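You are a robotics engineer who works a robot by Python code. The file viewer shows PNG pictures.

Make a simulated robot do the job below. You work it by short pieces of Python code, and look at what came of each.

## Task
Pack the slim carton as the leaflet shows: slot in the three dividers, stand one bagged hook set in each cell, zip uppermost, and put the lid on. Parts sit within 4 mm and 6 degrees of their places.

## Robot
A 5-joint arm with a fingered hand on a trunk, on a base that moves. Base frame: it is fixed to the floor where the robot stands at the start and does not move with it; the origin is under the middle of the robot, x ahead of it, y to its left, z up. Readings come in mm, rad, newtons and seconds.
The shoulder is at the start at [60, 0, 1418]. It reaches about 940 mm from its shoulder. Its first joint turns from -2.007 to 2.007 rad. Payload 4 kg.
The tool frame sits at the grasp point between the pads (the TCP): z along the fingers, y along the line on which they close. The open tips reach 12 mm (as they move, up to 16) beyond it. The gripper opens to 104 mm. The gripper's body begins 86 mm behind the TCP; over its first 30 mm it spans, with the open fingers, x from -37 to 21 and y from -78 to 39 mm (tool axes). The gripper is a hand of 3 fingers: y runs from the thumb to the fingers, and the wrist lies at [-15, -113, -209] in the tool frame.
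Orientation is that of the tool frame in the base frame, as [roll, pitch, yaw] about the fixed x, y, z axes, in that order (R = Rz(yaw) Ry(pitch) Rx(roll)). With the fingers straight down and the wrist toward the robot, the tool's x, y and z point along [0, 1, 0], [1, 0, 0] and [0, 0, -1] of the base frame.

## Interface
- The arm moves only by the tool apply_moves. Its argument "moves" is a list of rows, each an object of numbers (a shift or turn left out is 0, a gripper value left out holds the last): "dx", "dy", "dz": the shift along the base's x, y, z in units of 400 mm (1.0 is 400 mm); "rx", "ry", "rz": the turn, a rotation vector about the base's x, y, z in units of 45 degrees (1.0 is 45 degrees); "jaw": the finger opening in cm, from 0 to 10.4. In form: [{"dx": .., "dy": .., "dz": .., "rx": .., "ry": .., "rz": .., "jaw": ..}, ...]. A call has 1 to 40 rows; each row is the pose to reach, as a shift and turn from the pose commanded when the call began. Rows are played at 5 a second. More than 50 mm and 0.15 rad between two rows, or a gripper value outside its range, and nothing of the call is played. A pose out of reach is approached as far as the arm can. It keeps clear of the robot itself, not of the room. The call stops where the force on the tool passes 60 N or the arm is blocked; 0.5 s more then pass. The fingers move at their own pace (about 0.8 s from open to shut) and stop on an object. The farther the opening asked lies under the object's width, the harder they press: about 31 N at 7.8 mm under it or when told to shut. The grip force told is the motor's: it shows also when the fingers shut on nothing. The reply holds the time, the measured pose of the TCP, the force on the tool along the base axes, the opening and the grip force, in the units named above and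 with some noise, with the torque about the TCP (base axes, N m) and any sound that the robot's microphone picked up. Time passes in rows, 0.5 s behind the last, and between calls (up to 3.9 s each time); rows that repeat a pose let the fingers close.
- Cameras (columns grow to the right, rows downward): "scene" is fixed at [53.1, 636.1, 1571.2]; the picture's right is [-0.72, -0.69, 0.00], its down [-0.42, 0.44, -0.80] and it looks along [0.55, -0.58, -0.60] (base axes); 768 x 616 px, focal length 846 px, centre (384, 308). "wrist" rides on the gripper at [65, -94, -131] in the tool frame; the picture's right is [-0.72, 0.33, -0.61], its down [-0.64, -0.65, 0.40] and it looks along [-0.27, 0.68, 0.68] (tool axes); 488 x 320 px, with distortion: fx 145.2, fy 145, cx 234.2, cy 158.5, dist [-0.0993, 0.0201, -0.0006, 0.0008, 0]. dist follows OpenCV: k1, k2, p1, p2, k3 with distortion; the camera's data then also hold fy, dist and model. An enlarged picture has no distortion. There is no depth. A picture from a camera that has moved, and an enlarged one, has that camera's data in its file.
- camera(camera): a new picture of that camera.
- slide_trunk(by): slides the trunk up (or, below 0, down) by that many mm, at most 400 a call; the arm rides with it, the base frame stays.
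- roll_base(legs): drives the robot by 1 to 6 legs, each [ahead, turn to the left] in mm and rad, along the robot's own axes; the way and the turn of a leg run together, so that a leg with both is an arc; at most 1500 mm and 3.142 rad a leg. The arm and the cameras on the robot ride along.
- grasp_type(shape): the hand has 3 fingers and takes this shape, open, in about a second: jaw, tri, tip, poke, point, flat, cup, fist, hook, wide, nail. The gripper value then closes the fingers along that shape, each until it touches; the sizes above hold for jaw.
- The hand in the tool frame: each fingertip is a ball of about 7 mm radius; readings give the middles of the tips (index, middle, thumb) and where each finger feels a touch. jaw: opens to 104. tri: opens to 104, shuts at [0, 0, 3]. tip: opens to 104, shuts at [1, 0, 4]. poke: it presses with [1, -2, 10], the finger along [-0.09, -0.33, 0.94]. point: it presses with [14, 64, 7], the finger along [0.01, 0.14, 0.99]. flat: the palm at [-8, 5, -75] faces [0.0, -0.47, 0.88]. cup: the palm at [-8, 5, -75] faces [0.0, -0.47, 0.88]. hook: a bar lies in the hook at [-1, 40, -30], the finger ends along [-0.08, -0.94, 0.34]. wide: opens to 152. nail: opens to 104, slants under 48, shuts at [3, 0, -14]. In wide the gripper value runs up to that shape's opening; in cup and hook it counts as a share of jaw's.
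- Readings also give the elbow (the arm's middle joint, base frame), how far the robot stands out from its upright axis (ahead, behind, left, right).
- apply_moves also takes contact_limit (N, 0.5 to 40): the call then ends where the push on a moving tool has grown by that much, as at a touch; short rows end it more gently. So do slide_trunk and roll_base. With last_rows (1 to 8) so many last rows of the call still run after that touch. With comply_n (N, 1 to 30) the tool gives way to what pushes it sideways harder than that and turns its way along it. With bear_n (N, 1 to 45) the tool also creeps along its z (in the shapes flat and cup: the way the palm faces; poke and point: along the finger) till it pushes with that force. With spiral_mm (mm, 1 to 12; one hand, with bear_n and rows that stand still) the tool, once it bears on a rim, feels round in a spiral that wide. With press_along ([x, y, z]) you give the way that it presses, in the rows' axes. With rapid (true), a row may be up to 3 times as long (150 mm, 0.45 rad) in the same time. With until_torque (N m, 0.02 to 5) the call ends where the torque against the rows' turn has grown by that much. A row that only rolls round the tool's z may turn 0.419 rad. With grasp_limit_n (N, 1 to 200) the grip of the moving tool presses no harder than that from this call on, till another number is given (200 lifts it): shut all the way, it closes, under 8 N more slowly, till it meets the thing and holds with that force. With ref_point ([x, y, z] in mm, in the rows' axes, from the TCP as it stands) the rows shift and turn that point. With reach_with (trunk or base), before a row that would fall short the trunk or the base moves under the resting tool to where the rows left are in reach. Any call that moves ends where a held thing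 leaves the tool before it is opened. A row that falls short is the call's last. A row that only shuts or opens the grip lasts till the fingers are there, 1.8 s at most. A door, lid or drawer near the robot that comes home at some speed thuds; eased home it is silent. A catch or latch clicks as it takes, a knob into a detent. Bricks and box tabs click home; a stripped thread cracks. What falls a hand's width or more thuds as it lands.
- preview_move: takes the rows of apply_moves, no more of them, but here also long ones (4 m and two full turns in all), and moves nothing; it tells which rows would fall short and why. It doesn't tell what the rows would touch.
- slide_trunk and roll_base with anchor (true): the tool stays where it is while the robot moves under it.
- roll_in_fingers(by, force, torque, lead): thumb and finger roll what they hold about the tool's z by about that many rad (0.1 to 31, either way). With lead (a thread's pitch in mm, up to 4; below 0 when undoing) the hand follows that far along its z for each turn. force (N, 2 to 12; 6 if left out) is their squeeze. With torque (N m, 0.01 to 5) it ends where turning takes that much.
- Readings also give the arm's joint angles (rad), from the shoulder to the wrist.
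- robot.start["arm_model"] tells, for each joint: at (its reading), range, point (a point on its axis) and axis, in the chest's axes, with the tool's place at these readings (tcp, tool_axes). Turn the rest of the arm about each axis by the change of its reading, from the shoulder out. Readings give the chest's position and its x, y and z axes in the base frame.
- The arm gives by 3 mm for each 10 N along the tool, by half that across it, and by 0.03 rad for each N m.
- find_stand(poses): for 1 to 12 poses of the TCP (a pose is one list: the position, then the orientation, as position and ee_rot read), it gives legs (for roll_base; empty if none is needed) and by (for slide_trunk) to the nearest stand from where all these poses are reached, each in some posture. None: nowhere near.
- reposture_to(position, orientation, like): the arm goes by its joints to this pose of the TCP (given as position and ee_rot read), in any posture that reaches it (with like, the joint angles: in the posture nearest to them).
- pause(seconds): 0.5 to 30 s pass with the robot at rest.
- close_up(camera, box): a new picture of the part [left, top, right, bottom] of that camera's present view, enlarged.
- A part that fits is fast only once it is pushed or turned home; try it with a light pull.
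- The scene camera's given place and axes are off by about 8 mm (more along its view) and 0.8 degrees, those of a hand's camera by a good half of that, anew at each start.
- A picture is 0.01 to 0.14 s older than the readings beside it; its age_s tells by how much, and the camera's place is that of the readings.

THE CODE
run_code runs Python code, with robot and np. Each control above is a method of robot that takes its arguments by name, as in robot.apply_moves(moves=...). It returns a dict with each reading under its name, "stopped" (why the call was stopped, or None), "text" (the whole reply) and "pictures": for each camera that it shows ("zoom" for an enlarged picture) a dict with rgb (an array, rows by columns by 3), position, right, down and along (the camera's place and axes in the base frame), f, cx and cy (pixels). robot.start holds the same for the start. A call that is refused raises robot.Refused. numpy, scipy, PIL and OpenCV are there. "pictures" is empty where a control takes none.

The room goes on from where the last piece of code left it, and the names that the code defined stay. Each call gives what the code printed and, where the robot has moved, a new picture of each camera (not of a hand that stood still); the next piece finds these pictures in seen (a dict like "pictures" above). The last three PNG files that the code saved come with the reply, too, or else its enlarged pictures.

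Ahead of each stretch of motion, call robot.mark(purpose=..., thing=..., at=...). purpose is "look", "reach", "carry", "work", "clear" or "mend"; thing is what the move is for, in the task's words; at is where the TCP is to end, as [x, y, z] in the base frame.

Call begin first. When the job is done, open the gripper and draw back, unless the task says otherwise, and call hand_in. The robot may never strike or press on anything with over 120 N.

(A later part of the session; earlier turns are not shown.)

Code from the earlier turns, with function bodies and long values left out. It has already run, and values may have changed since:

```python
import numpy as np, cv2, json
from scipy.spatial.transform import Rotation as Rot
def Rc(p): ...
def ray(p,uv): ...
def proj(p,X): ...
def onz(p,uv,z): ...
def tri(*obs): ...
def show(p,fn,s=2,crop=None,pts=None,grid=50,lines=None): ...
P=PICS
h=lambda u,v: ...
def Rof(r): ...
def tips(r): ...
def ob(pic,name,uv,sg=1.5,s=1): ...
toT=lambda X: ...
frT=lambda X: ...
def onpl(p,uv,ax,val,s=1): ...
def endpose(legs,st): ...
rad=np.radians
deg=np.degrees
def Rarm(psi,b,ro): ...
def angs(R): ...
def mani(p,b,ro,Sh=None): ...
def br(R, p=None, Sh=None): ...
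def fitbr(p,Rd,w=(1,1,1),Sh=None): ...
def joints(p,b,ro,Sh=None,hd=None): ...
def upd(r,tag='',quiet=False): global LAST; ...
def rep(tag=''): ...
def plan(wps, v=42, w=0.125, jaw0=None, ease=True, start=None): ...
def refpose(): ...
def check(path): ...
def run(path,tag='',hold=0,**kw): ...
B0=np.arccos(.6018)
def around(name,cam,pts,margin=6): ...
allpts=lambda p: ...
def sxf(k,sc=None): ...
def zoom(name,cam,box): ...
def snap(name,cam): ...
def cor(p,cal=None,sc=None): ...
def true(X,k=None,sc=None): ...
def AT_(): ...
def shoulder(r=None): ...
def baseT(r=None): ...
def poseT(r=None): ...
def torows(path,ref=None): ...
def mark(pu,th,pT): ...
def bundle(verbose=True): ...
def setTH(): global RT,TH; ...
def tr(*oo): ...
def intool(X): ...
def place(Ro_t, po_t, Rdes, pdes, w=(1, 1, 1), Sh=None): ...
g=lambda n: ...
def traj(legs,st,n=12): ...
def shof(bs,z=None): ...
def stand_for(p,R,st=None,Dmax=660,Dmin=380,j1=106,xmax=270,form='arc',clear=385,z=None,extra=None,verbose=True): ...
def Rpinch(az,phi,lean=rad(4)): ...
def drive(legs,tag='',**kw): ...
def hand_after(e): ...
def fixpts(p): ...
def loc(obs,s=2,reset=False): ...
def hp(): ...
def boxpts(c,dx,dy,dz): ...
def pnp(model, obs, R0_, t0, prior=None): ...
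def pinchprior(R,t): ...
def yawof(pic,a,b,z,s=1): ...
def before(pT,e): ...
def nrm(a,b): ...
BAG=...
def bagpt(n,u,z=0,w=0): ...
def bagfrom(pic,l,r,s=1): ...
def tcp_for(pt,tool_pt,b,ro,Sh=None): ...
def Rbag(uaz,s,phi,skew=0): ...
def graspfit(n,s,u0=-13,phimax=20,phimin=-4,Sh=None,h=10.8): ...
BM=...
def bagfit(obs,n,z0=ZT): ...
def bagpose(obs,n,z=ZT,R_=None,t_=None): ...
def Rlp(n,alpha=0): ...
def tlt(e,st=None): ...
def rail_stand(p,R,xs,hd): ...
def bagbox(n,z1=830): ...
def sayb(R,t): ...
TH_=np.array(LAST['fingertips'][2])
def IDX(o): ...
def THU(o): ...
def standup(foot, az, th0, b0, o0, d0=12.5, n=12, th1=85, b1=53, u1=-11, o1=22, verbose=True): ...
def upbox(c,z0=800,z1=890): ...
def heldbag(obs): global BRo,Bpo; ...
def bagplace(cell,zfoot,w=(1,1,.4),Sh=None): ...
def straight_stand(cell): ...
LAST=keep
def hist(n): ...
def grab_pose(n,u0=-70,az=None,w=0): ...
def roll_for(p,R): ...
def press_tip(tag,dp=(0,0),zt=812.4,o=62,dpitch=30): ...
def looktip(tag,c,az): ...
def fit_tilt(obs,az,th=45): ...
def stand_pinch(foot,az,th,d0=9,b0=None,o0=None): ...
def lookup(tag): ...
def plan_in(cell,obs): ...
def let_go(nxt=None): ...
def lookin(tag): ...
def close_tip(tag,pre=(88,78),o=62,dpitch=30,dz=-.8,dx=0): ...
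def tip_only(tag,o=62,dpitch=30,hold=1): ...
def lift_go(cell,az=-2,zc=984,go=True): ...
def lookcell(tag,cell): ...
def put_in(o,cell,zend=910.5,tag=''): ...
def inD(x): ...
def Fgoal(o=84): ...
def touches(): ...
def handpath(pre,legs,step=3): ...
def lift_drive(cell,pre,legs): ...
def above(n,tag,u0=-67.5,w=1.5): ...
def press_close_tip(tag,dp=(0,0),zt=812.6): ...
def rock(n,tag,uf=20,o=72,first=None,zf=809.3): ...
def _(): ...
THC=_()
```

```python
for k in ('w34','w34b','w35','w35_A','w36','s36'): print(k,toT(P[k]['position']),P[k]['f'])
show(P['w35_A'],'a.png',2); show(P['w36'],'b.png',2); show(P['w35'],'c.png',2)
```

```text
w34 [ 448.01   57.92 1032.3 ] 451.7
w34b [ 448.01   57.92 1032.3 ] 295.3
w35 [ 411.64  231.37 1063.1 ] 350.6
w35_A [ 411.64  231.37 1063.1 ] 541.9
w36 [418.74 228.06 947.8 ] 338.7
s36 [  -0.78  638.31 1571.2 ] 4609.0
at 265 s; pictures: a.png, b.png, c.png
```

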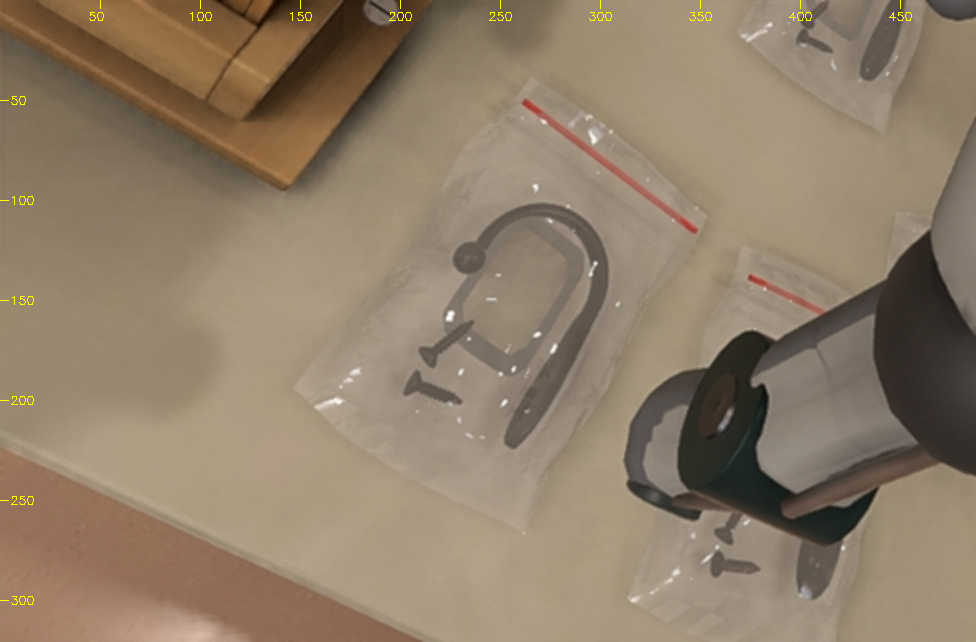

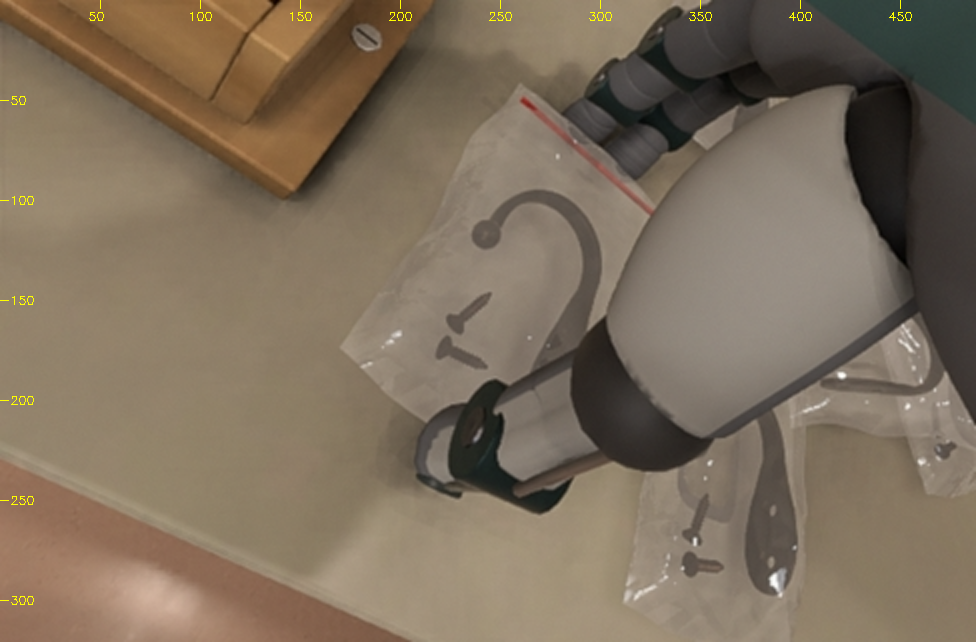

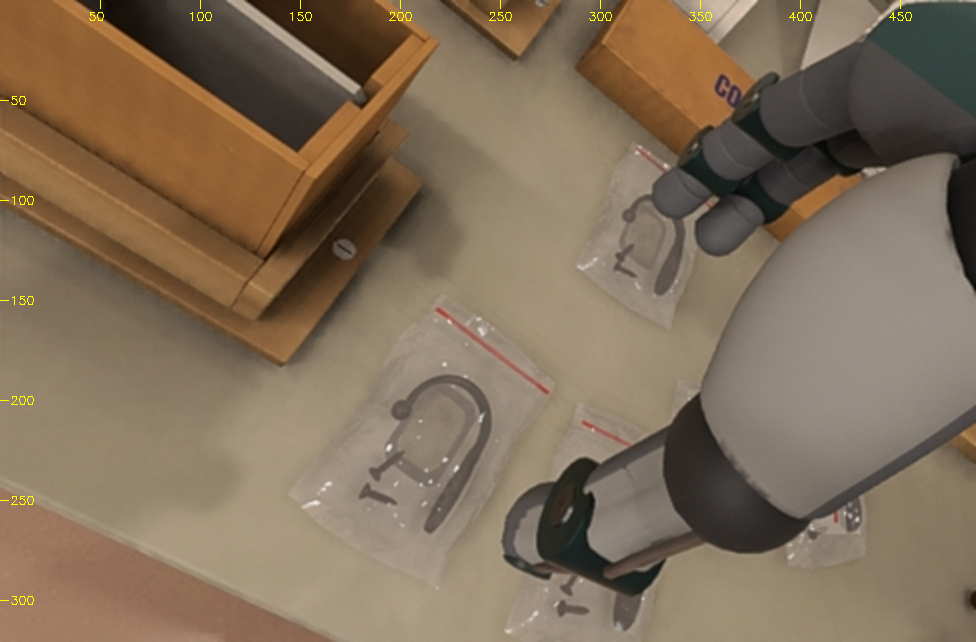

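```python
def _():
    def fit(obs,az,t):
        R,t=pnp(BM,obs,Rot.from_euler('z',rad(az)).as_matrix(),np.array(t,float)); print('   ypr',deg(Rot.from_matrix(R).as_euler('ZYX')).round(1),'seam z',(R@[10,0,3.4]+t).round(1),'foot',(R@[-72,0,3.4]+t).round(1)); return R,t
    print('A after'); fit({'w36':(2,dict(zl=(521,99),ball=(486,234),bl=(341,347),t1=(490,293),t2=(486,366),tl=(520,83))),'s36':(1.3,dict(zl=(230,332),ball=(407,441),bl=(486,636),br=(745,479),t1=(486,465),t2=(572,498),tl=(194,328)))},-3,[535,155,805])
    print('A before'); bagfrom('w35_A',(523,101),(697,232),2); print(onpl('w35_A',(293,386),2,804.6,2),onpl('w35_A',(525,534),2,804.6,2))
    print('D rock'); fit({'w78':(2,dict(zl=(426,186),ball=(396,313),bl=(262,423),tl=(423,172),t1=(401,368),t2=(398,438))),'s78':(1,dict(zl=(192,424),zr=(276,277),ball=(360,444),bl=(503,543),tl=(151,438),tr=(244,283)))},26,[612,0,803])
    print('D flat'); fit({'w75':(2,dict(zl=(510,141),zr=(648,249),ball=(477,270),bl=(338,389),br=(541,506),tl=(508,123),t1=(483,325))),'s75':(1.5,dict(zl=(352,554),zr=(459,345),ball=(586,577),bl=(793,710),br=(889,488),tl=(293,574),tr=(414,355),t1=(660,572),t2=(760,564)))},26,[595,-7,801])
    print('D foot',onpl('s75',(793,710),2,804.6,1.5),onpl('s75',(889,488),2,804.6,1.5),'zip',bagfrom('s75',(352,554),(459,345),1.5))
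    print('C foot',onpl('s58',(672,744),2,804.6,1.5),onpl('s58',(883,595),2,804.6,1.5))
    print('C after'); R,t=pnp(BM,{'s59':(1.5,dict(zl=(343,457),zr=(545,325),ball=(511,539),bl=(598,698),br=(809,551),tl=(308,457),tr=(526,320),t1=(580,555),t2=(660,578)))},np.eye(3),np.array([645,112,805.]),prior=lambda R,t:[((R@np.array([-62,0,1])+t)[2]-801.2)/.5]); print(deg(Rot.from_matrix(R).as_euler('ZYX')).round(1),R@[10,0,3.4]+t)
_()
BAG['D']=bagfrom('w79',(362,192),(498,298),2); print(onpl('s79',(157,417),2,813.4,1),bagpt('D',0,813.4,27))
```

```text
A after
pnp cost 15.7 t [535.11 154.59 802.2 ] +- [0.35 0.31 0.5 ] rot [ 2.68 -3.67  1.09] +- [0.64 0.48 0.26] [('ball', [-0.2, 0.5]), ('tl', [-0.4, 0.5]), ('zl', [0.4, -0.4]), ('ball', [0.7, -0.1]), ('t1', [-0.5, -0.5]), ('t2', [0.0, -0.6])]
   ypr [-2.  -3.5  2.8] seam z [544.9 154.1 806.2] foot [463.1 156.9 801.1]
A before
zip (array([523.16, 155.06]), np.float64(-3.820370926188066)) len 54.3
[453.52 188.76 804.6 ] [449.17 131.11 804.6 ]
D rock
pnp cost 32.5 t [613.01   1.27 802.64] +- [0.27 0.24 0.36] rot [ 0.09 -0.57  0.41] +- [0.58 0.49 0.28] [('bl', [-0.8, -0.6]), ('tl', [0.4, 0.7]), ('t1', [0.4, -0.4]), ('t2', [0.9, -0.4]), ('zl', [0.9, -0.3]), ('ball', [0.8, -0.0]), ('bl', [0.4, 0.8]), ('tr', [-1.0, 1.1])]
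   ypr [26.4 -0.5 -0.2] seam z [621.9   5.7 806.1] foot [548.5 -30.8 805.3]
D flat
pnp cost 40.6 t [594.88  -7.04 801.98] +- [0.19 0.19 0.29] rot [0.67 0.08 1.53] +- [0.36 0.36 0.2 ] [('ball', [0.1, 0.7]), ('bl', [-0.7, -0.3]), ('br', [-0.0, 0.8]), ('tl', [0.8, 0.6]), ('zl', [0.3, -0.7]), ('zr', [-0.5, -0.2]), ('bl', [-0.2, 1.1]), ('tl', [-0.9, 0.0]), ('tr', [-1.9, 1.3])]
   ypr [27.5 -0.2  0.6] seam z [603.8  -2.5 805.4] foot [531.  -40.4 805.1]
zip (array([595.  ,  -7.47]), np.float64(26.879491441220107)) len 54.4
D foot [518.92 -15.83 804.6 ] [544.02 -65.54 804.6 ] zip (array([595.  ,  -7.47]), np.float64(26.879491441220107))
C foot [565.34 135.53 804.6 ] [568.32  78.94 804.6 ]
C after
pnp cost 19.5 t [647.85 111.54 805.74] +- [0.46 0.49 0.65] rot [-0.35 -5.09  3.51] +- [0.52 0.43 0.34] [('zl', [0.5, -0.1]), ('bl', [-0.7, 1.2]), ('tr', [-1.2, 0.7]), ('t2', [-0.1, -0.5])]
[ 3.5 -5.1 -0.5] [657.49 112.16 810.02]
zip (array([616.71,   4.86]), np.float64(27.323753263634114)) len 52.8
[609.    29.46 813.4 ] [604.32  28.85 813.4 ]
at 265 s; pictures: none, as the robot has not moved
```

```python
BAG['D']=(np.array([620.5,5.3]),26.8)
def fingers_down(n,tag,uf=24,o=76,first=[],w=2):
    b=rad(63.5); p=tcp_for(bagpt(n,uf,812.5,w),IDX(o),b,0)
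    path=plan(first+[(p,b,0,o)],v=16,w=.1); check(path)
    for q in path: print((q[0]+q[1]@IDX(q[2])).round(1),(q[0]+q[1]@THU(q[2])).round(1),round(q[2]),round(deg(q[3])))
    run(path,'behind '+n,grasp_limit_n=4)
    p0,Rr=refpose(); b0,ro0,_=br(Rr,p0)
    run([(np.r_[p[:2],p0[2]-d],Rr,float(o),b0,ro0) for d in (1.8,3.4,4.8,6.2,7.5)],'table',contact_limit=2); print(toT(true(tips(LAST))))
    Z=frT(np.array([bagpt(n,0,813.4,27),bagpt(n,0,813.4,-27)]))
    q=around('w'+tag,'wrist',bagbox(n,820),12); show(q,'a.png',2,pts=proj(cor(q),np.r_[Z,true(tips(LAST))]))
    q=around('s'+tag,'scene',bagbox(n,840),14); show(q,'b.png',1.5,pts=proj(cor(q),np.r_[Z,true(tips(LAST))]))
mark('mend','bagged hook set',bagpt('D',-22,818))
fingers_down('D','80',first=[(tcp_for(bagpt('D',-72,828,2),THU(72),rad(47),0),rad(47),0,76)])
```

```text
rows 8 jmin [ 1.38  1.4   0.79 -0.75 -0.  ] jmax [1.39 1.55 1.4  0.34 0.  ]
   preview: every row is in reach
fingertips at the last pose, as now bent (base frame): [[630.0, -33.0, 813.0], [639.0, -47.0, 813.0], [567.0, -63.0, 826.0]]
[618.4   1.3 848.6] [552.4 -29.3 817.8] 64 29
[624.4   5.  845.3] [552.8 -28.4 820.6] 68 35
[629.9   8.4 841.4] [553.1 -27.4 823.7] 72 40
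[634.8  11.7 836.9] [553.5 -26.4 827.2] 75 46
[637.7  14.1 830.9] [555.3 -24.6 830. ] 76 52
[639.6  16.  822.7] [557.6 -22.6 830.8] 76 57
[640.7  17.3 815.8] [559.5 -21.  830.5] 76 62
[641.   17.9 812.5] [560.3 -20.3 830.3] 76 64
[behind D] t=266.7 stop=None pT=[602.49   2.3  822.9 ] b=63.5 ro=0.3 off=-0.08 F=[1.1  0.09 0.  ] M=[0.01 0.05 0.  ] open=76.2 grip=0.1 base=[  -5.49 -369.8 ],104.4 sh=[ -20.42 -311.69 1298.9 ]
     joints allow a turn about the tool's z of: [0.0, 0.0]
[table] t=267.9 stop=stopped in row 3: the force on the tool changed by as much as was asked; the commanded pose now lies on the row's line, as far along as the tool got pT=[601.27  -2.22 819.9 ] b=63.9 ro=-0.1 off=-0.12 F=[-0.91  0.02  0.3 ] M=[ 0.04 -0.02  0.01] open=76.3 grip=0.1 base=[  -5.4 -369.7],104.4 sh=[ -20.33 -311.58 1298.9 ]
     touch: [-, [-7.1, 45.1, 11.6], -] | joints allow a turn about the tool's z of: [0.0, 0.0] | stopped in row 3: the force on the tool changed by as much as was asked; the commanded pose now lies on the row's line, as far along as the tool got
[[637.5   21.87 807.55]
 [645.33   5.77 807.56]
 [560.09 -21.04 825.43]]
at 268 s; pictures: scene, wrist, a.png, b.png
```

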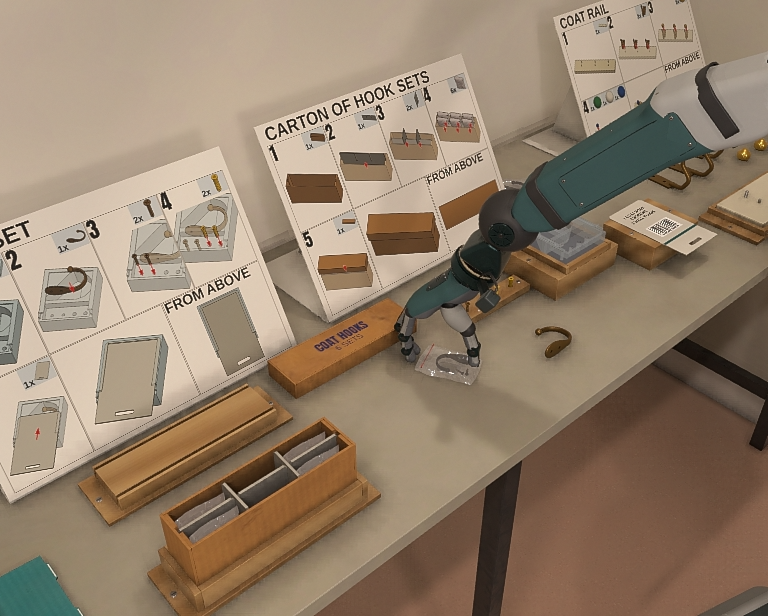

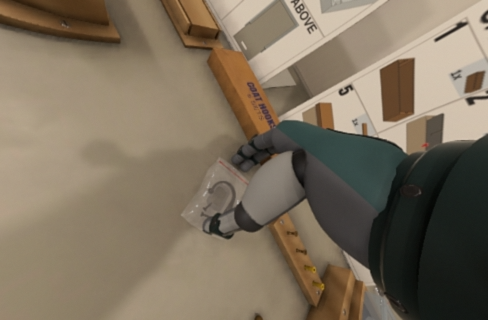

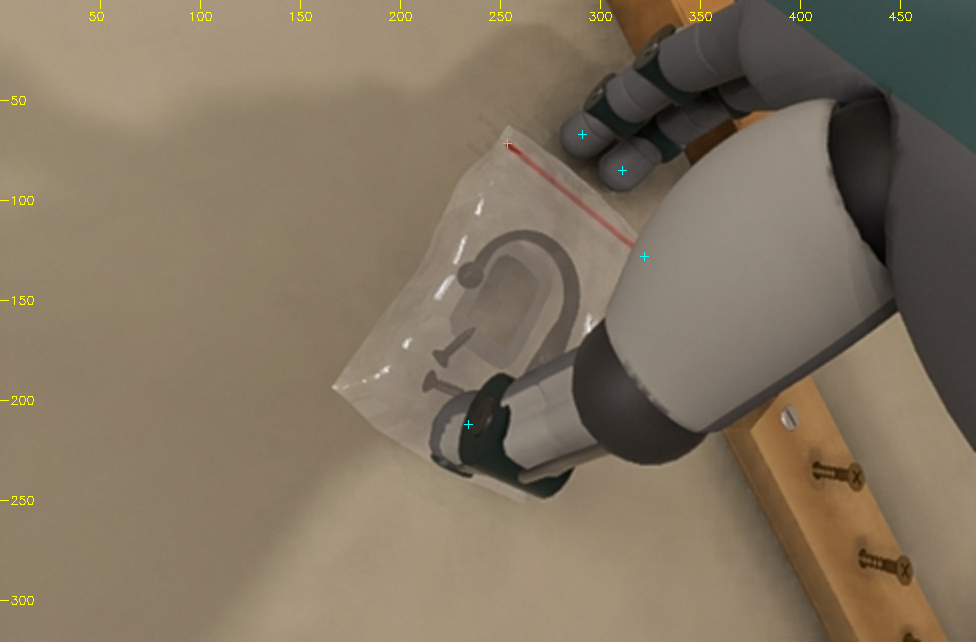

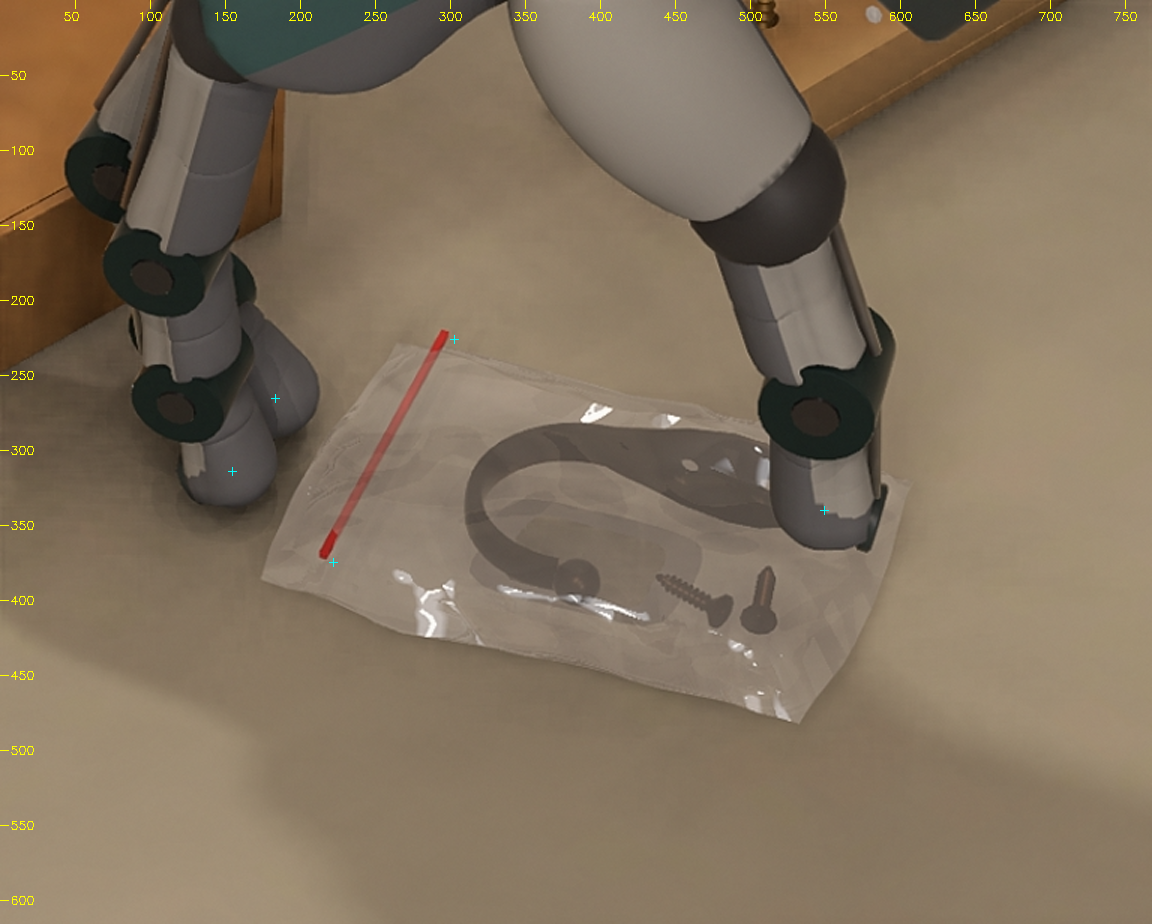

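```python
def thumb_press(n,tag,o=76,dz=-.2,zrel=(13,9,5.5,3.2)):
    p0,Rr=refpose(); f=p0+Rr@IDX(o)+[0,0,dz]; path=[]
    for h in zrel:
        b=B0+np.arcsin((h-1.2)/(o+15)); q=tcp_for(f,IDX(o),b,0); path.append((q,mani(q,b,0)[0],float(o),b,0.))
    mark('work','bagged hook set',path[-1][0])
    run(path,'press '+n,contact_limit=7); print(toT(true(tips(LAST))))
    Z=frT(np.array([bagpt(n,0,813.4,27),bagpt(n,0,813.4,-27)]))
    q=around('w'+tag,'wrist',bagbox(n,820),12); show(q,'a.png',2,pts=proj(cor(q),np.r_[Z,true(tips(LAST))]))
    q=around('s'+tag,'scene',bagbox(n,840),14); show(q,'b.png',1.5,pts=proj(cor(q),np.r_[Z,true(tips(LAST))]))
thumb_press('D','81')
```

```text
[press D] t=269.2 stop=None pT=[599.65  -2.06 814.  ] b=54.4 ro=-0.1 off=0.01 F=[ 0.34 -0.47  1.8 ] M=[-0.01  0.06 -0.02] open=76.9 grip=0.0 base=[  -5.39 -369.8 ],104.4 sh=[ -20.32 -311.68 1299.01]
     touch: [-, -, [-1.1, -41.8, 6.7]] | joints allow a turn about the tool's z of: [0.0, 0.0]
[[637.14  22.71 808.94]
 [645.73   7.64 808.43]
 [556.9  -21.69 812.71]]
at 269 s; pictures: scene, wrist, a.png, b.png
```

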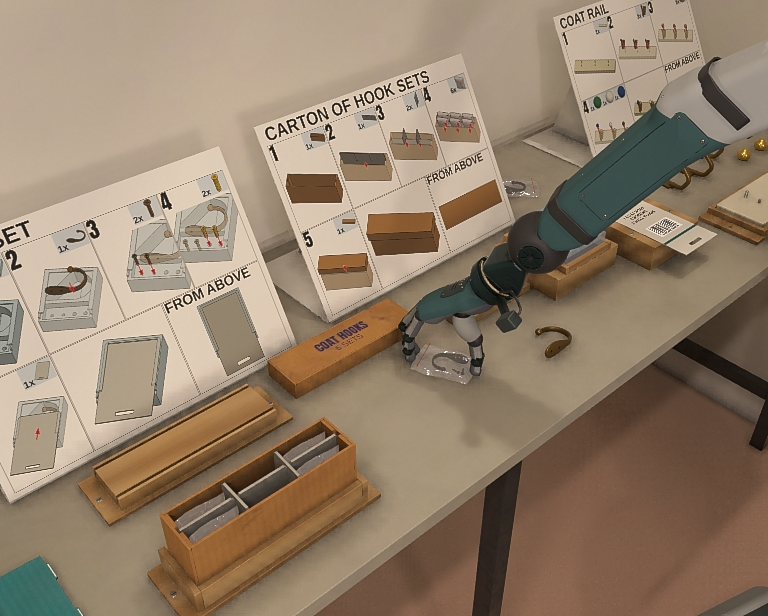

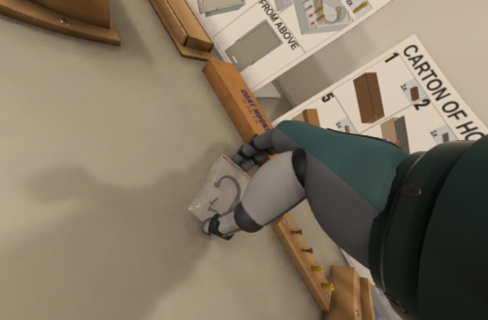

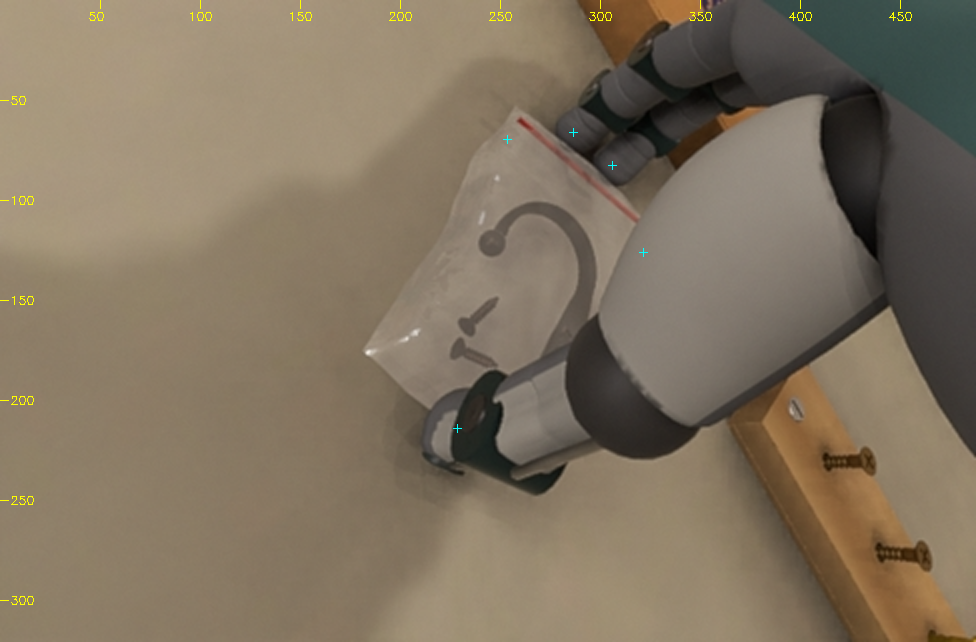

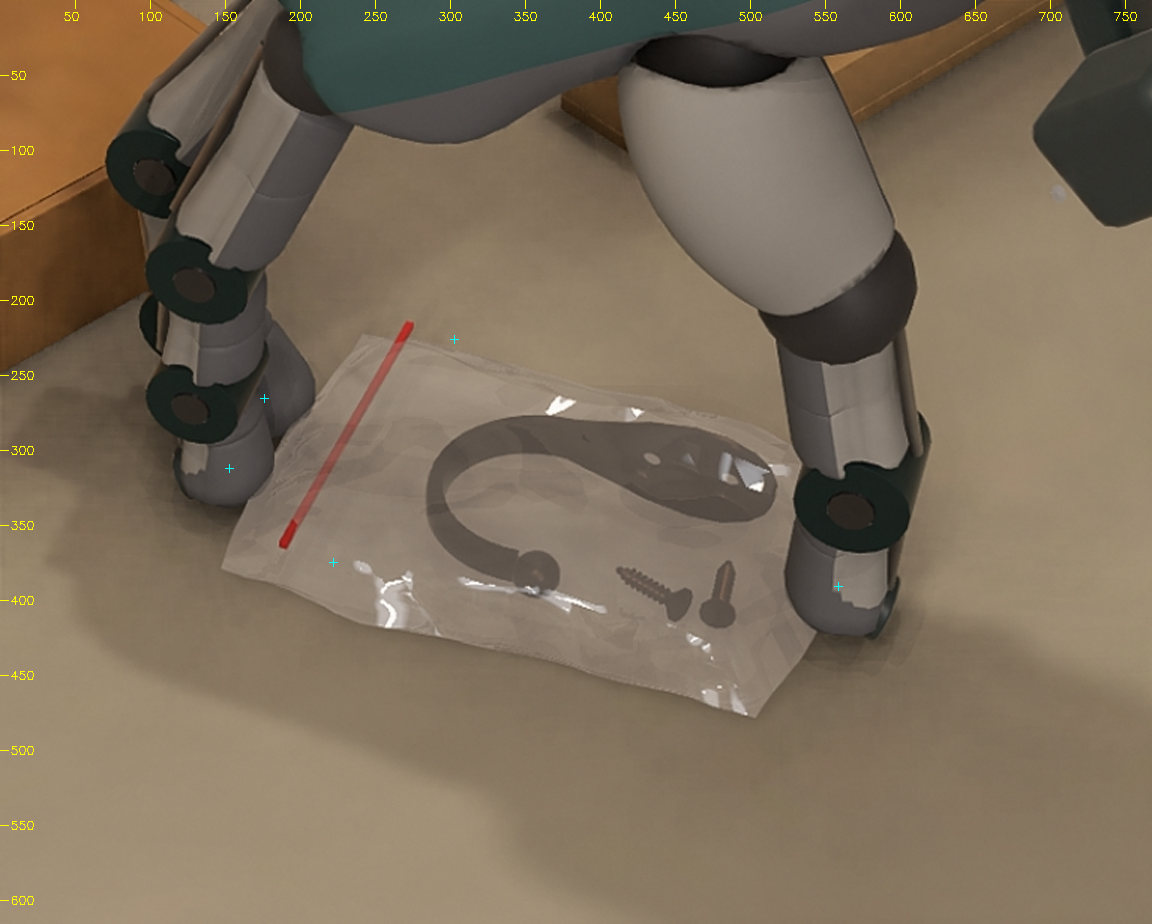

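```python
def _():
    p0,Rr=refpose(); f=p0+Rr@IDX(76); e=np.array([np.cos(rad(26)),np.sin(rad(26)),0]); path=[]
    for h,o,z,du in ((9,76,809.2,0),(13.5,71,809,.8),(13,71,807.6,1),(9.5,71,807,1),(7,71,806.6,1),(5,71,806.4,1),(4,71,806.4,1)):
        b=B0+np.arcsin((h-1.2)/(o+15)); q=tcp_for(np.r_[(f+du*e)[:2],z],IDX(o),b,0); path.append((q,mani(q,b,0)[0],float(o),b,0.))
    mark('mend','bagged hook set',path[-1][0])
    run(path,'press D',contact_limit=10,grasp_limit_n=8); print(toT(true(tips(LAST))),[x for x in LAST['text'].split('\n') if x.startswith('fingertips')])
    Z=frT(np.array([bagpt('D',0,813.4,27),bagpt('D',0,813.4,-27)]))
    q=around('w82','wrist',bagbox('D',820),12); show(q,'a.png',2,pts=proj(cor(q),np.r_[Z,true(tips(LAST))]))
    q=around('s82','scene',bagbox('D',840),14); show(q,'b.png',1.5,pts=proj(cor(q),np.r_[Z,true(tips(LAST))]))
_()
```

```text
[press D] t=271.1 stop=None pT=[603.24  -0.65 816.3 ] b=55.0 ro=0.3 off=0.00 F=[-0.07 -0.41  7.8 ] M=[-0.08  0.27  0.02] open=69.9 grip=0.7 base=[  -4.35 -369.1 ],104.4 sh=[ -19.28 -310.99 1299.31]
     touch: [[5.6, 38.3, 6.0], [-11.2, 37.8, 6.0], [0.3, -40.9, 6.2]] | joints allow a turn about the tool's z of: [0.0, 0.0]
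[[639.6   22.72 810.43]
 [647.82   7.91 810.24]
 [562.65 -20.67 815.56]] ['fingertips: [[5.8, 43.0, 4.4], [-11.1, 44.2, 4.5], [-1.0, -45.2, 2.3]]']
at 271 s; pictures: scene, wrist, a.png, b.png
```

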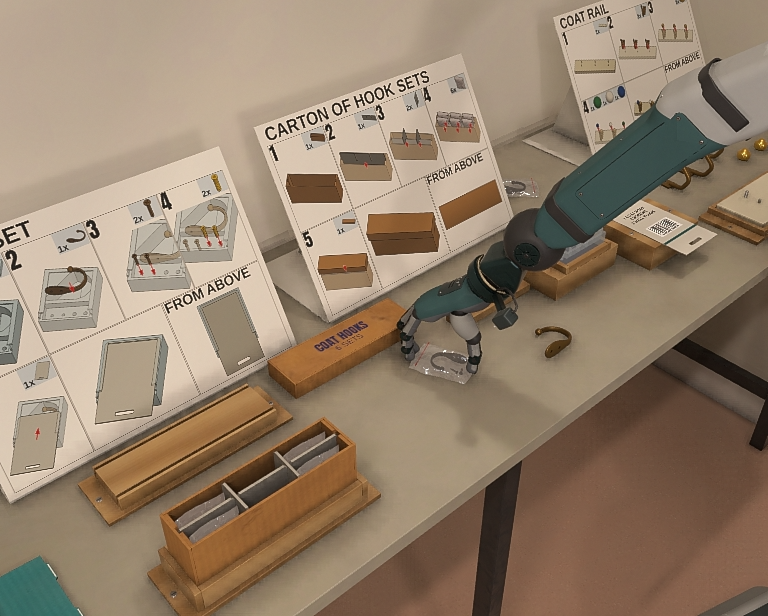

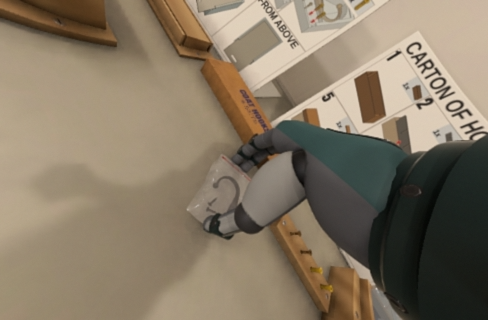

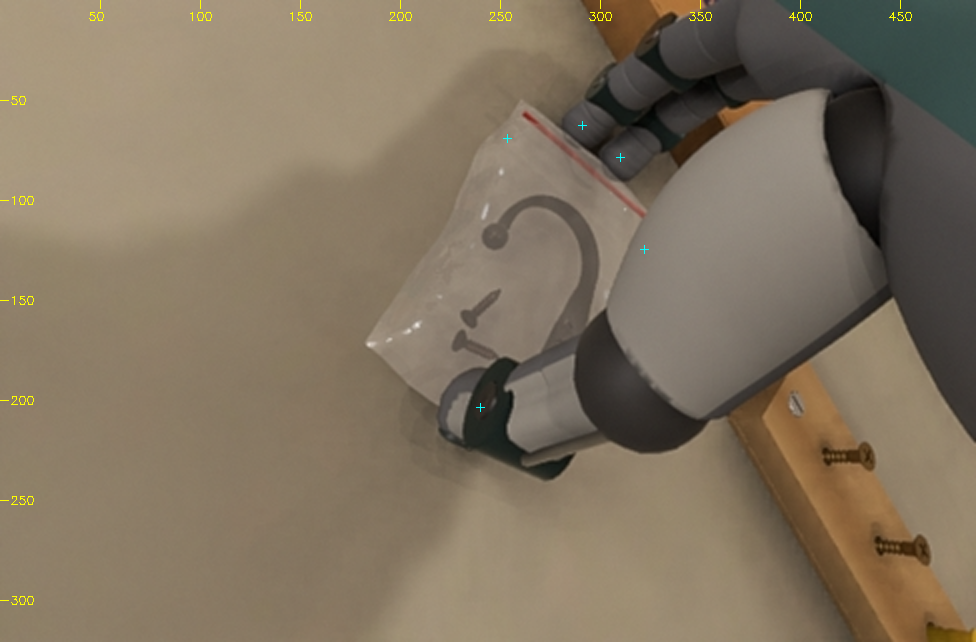

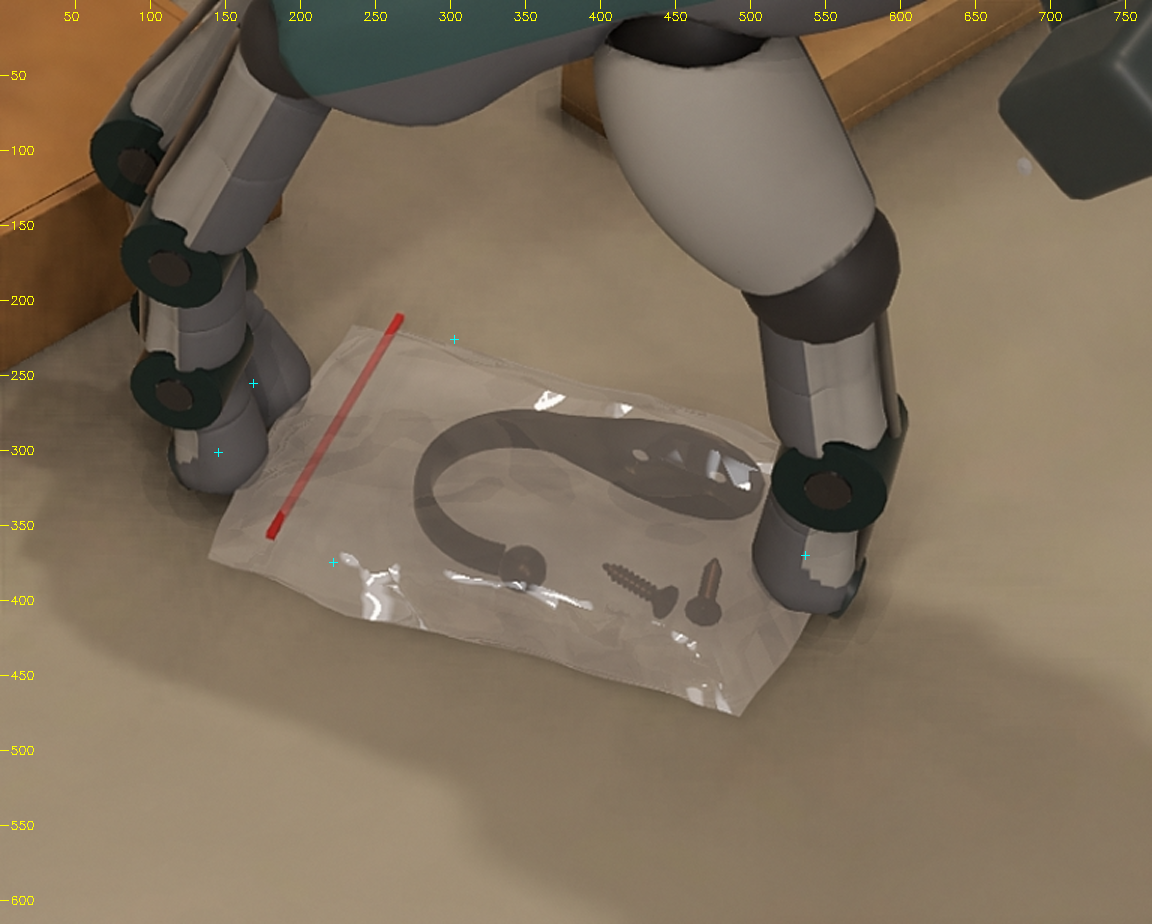

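```python
def _():
    p0,Rr=refpose(); b0,ro0,_=br(Rr,p0); c=p0+Rr@THU(71); path=[]
    for db,dz in ((.9,-1),(1.7,-1.5)):
        b=b0+rad(db); q=tcp_for(c+[0,0,dz],THU(71),b,ro0); path.append((q,mani(q,b,ro0)[0],71.,b,ro0))
    mark('work','bagged hook set',path[-1][0])
    run(path,'under D',contact_limit=10); print(toT(true(tips(LAST))),[x for x in LAST['text'].split('\n') if x.startswith('fingertips')])
    Z=frT(np.array([bagpt('D',0,813.4,27),bagpt('D',0,813.4,-27)]))
    q=around('w83','wrist',bagbox('D',820),12); show(q,'a.png',2,pts=proj(cor(q),np.r_[Z,true(tips(LAST))]))
    q=around('s83','scene',bagbox('D',840),14); show(q,'b.png',1.5,pts=proj(cor(q),np.r_[Z,true(tips(LAST))]))
_()
```

```text
[under D] t=272.0 stop=None pT=[603.24  -0.55 813.6 ] b=56.1 ro=0.0 off=0.04 F=[-1.09 -1.4  10.6 ] M=[-0.03 -0.05 -0.06] open=72.1 grip=2.3 base=[  -4.84 -369.25],104.4 sh=[ -19.77 -311.13 1299.32]
     touch: [[8.8, 43.2, 8.7], [-10.2, 41.4, 8.8], [0.0, -40.5, 6.4]] | joints allow a turn about the tool's z of: [0.0, 0.0]
[[639.39  22.91 806.91]
 [646.4    7.97 808.2 ]
 [561.34 -19.95 813.57]] ['fingertips: [[5.8, 43.0, 4.4], [-10.7, 42.9, 3.1], [0.3, -46.1, 2.5]]']
at 272 s; pictures: scene, wrist, a.png, b.png
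```

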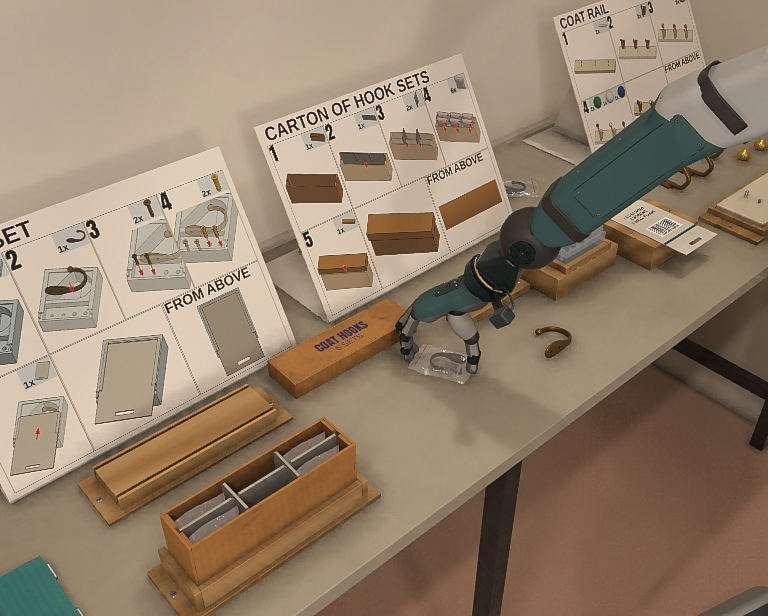

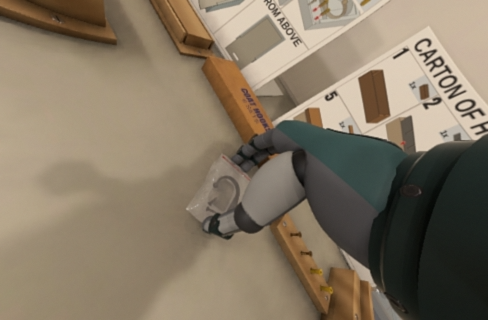

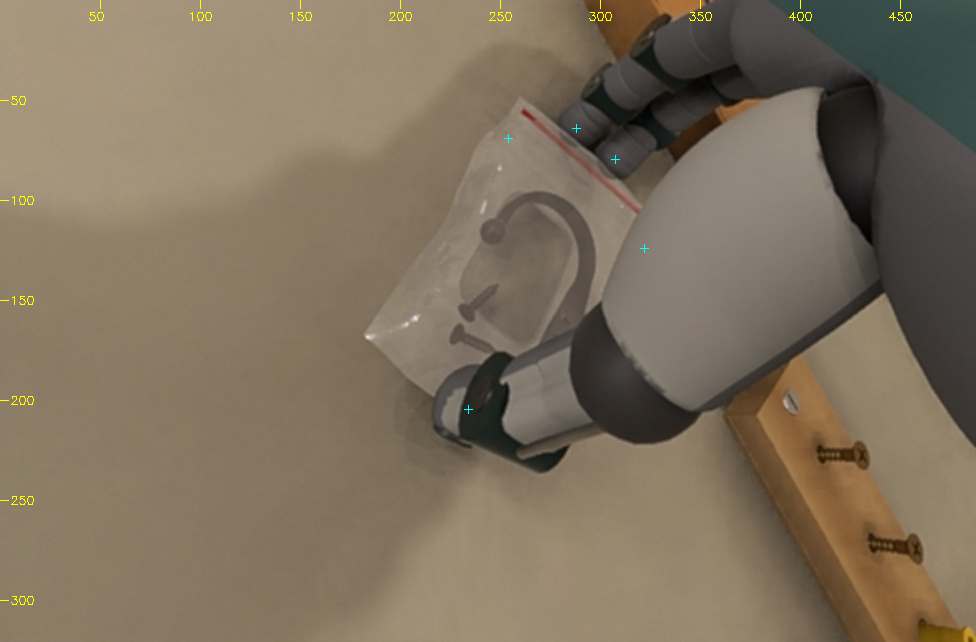

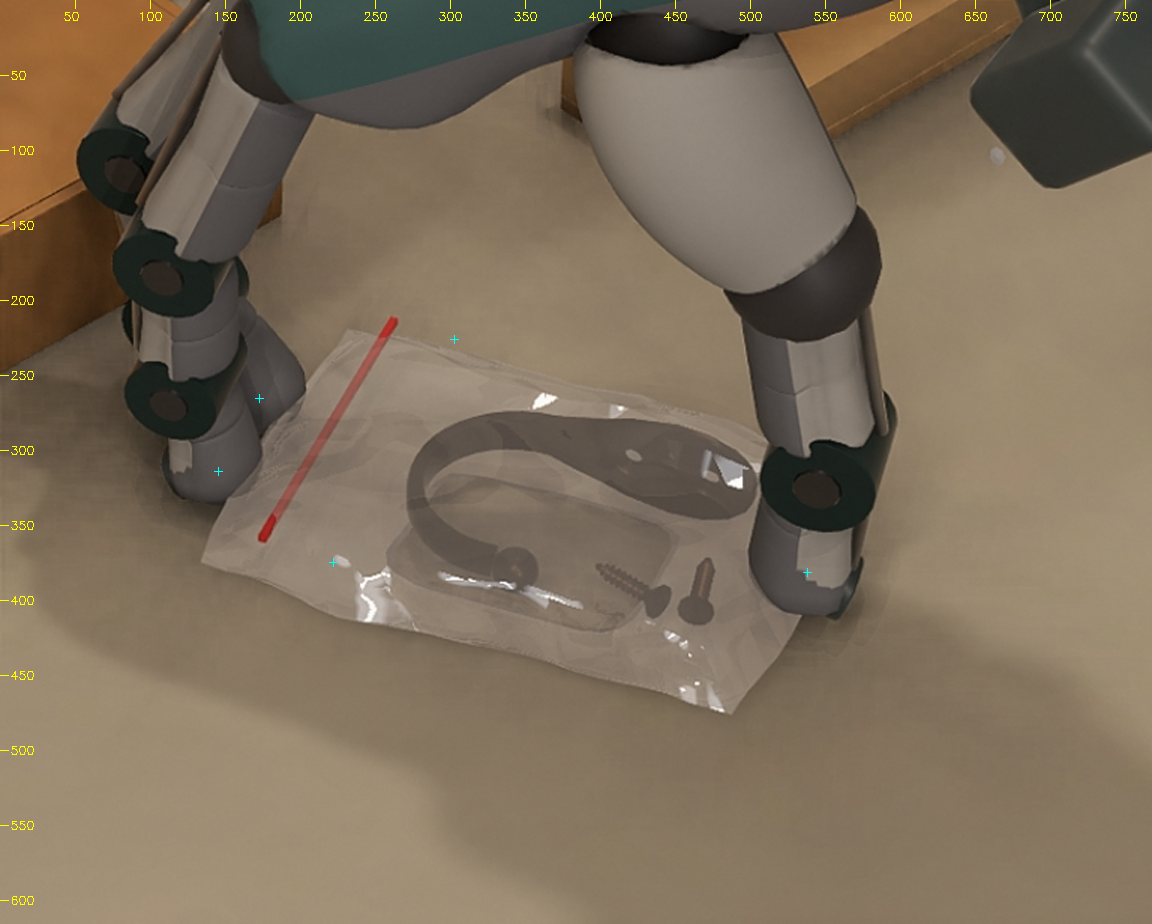

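```python
BAG['D']=bagfrom('s83',(262,541),(395,318),1.5)
def push_path(n,pt,nrm,dturn,k=25,steps=8):
    # path of a fingertip's middle that pushes bag n at pt (bag axes) along nrm, until it has turned by dturn
    c,a=BAG[n]; a=rad(a); rot=lambda t:np.array([[np.cos(t),-np.sin(t)],[np.sin(t),np.cos(t)]])
    cen=c+rot(a)@[-32,0]; r=np.array(pt,float)-[-32,0]; f=np.array(nrm,float); om=(r[0]*f[1]-r[1]*f[0])/k**2; S=rad(dturn)/om; out=[]
    for i in range(steps*20+1):
        if i%20==0: out.append(cen+rot(a)@(r-7*f))
        cen=cen+rot(a)@f*S/steps/20; a+=om*S/steps/20
    print('end zip',cen+rot(a)@[32,0],round(deg(a),1),'push',round(S,1)); return np.array(out)
def _():
    p0,Rr=refpose(); b0,ro0,_=br(Rr,p0); b=rad(55)
    mark('mend','bagged hook set',bagpt('D',-45,816,-30))
    run([(p0+[0,0,4],Rr,80.,b0,ro0),(p0+[0,0,8.5],Rr,90.,b0,ro0)],'release',grasp_limit_n=10)
    I=lambda o:IDX(o)+[6,0,0]
    pp=push_path('D',(9.5,-21),(-1,0),-BAG['D'][1],steps=6)
    path=plan([(tcp_for(bagpt('D',22,811.5,-14),I(96),b,0),b,0,96),(tcp_for(bagpt('D',19,809.3,-20),I(96),b,0),b,0,96)],v=10,ease=False)
    for x in pp[1:]:
        q=tcp_for(np.r_[x,809.3],I(96),b,0); path.append((q,mani(q,b,0)[0],96.,b,0.))
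    for q in path: print((q[0]+q[1]@I(q[2])).round(1),(q[0]+q[1]@THU(q[2])).round(1),round(q[2]),round(deg(q[3])))
    run(path,'turn D',contact_limit=5); print(toT(true(tips(LAST))))
    q=around('s84','scene',bagbox('D',840),24); show(q,'b.png',1.5,pts=proj(cor(q),true(tips(LAST))))
_()
```

```text
zip (array([630. ,   9.2]), np.float64(25.56991919217134)) len 54.8
[release] t=272.9 stop=None pT=[602.71  -0.29 816.1 ] b=56.3 ro=-0.1 off=-0.01 F=[-1.22  0.2  -0.3 ] M=[-0.    0.02  0.03] open=90.2 grip=0.0 base=[  -5.31 -368.38],104.4 sh=[ -20.24 -310.27 1297.8 ]
     joints allow a turn about the tool's z of: [0.0, 0.0]
end zip [620.18  -7.67] -0.2 push 13.3
[651.9  18.3 810.8] [556.7 -31.6 816.7] 92 55
[655.3   8.9 811.5] [556.9 -40.8 816.6] 95 55
[655.8  -0.6 809.3] [556.  -49.5 814.4] 96 55
[651.9  -7.4 809.3] [551.9 -55.6 814.4] 96 55
[649.5 -12.1 809.3] [549.3 -59.8 814.4] 96 55
[646.8 -16.5 809.3] [546.3 -63.8 814.4] 96 55
[643.8 -20.8 809.3] [543.1 -67.7 814.4] 96 55
[640.4 -24.8 809.3] [539.6 -71.4 814.4] 96 55
[636.8 -28.6 809.3] [535.8 -74.8 814.4] 96 55
[turn D] t=275.8 stop=None pT=[586.77 -55.74 815.4 ] b=55.1 ro=-0.1 off=0.04 F=[ 0.58 -0.95  0.5 ] M=[-0.02  0.01  0.02] open=93.8 grip=0.0 base=[  -5.4  -368.49],104.4 sh=[ -20.34 -310.38 1297.91]
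     joints allow a turn about the tool's z of: [0.0, 0.0]
[[635.06 -28.98 809.99]
 [641.93 -45.94 809.29]
 [534.56 -76.52 814.05]]
at 276 s; pictures: scene, wrist, b.png
```

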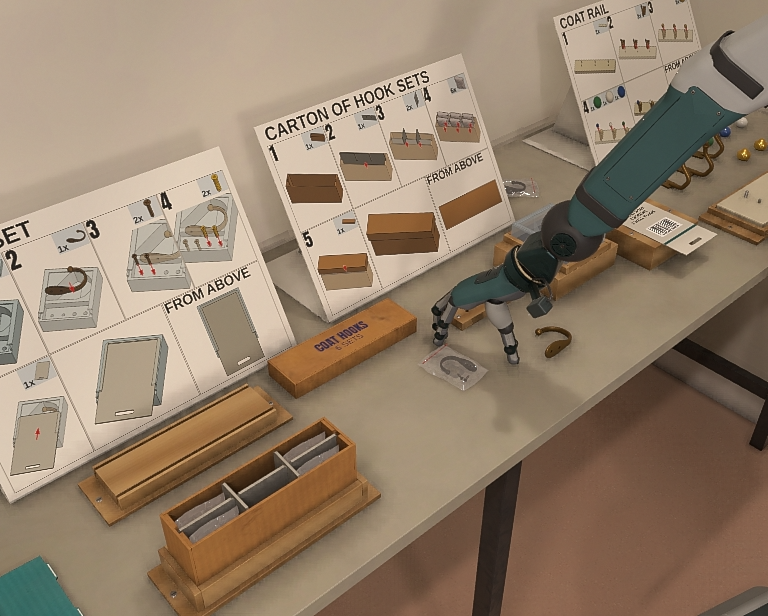

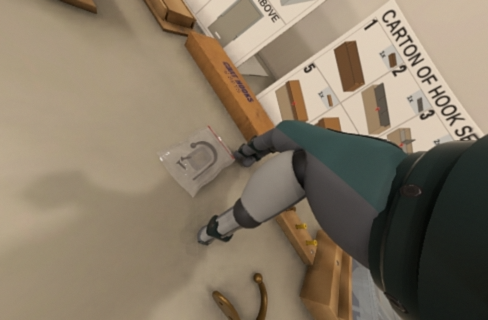

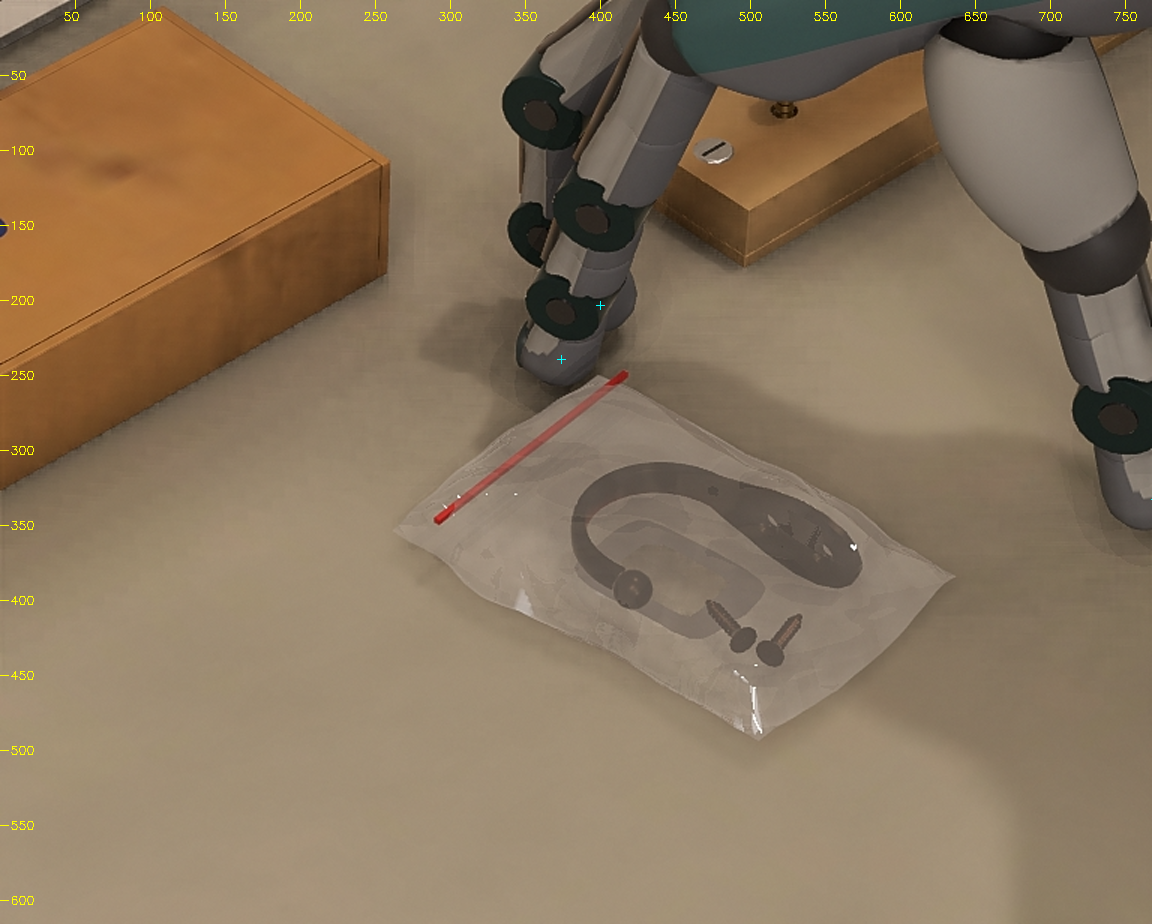

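```python
BAG['D']=bagfrom('s84',(435,522),(627,374),1.5); print(onpl('s84',(759,741),2,804.6,1.5),onpl('s84',(955,577),2,804.6,1.5))
print({n:g(n).round(1).tolist() for n in ('rNL','rNR','scrRL','scrCL','cNRb')})
```

```text
zip (array([617.79,  -5.  ]), np.float64(6.816399395725957)) len 54.3
[543.87  12.72 804.6 ] [550.48 -43.38 804.6 ]
{'rNL': [656.1, 472.2, 805.1], 'rNR': [656.1, 213.4, 805.1], 'scrRL': [695.1, 465.0, 807.5], 'scrCL': [526.4, 464.9, 807.7], 'cNRb': [497.7, 237.8, 837.7]}
at 276 s; pictures: none, as the robot has not moved
```

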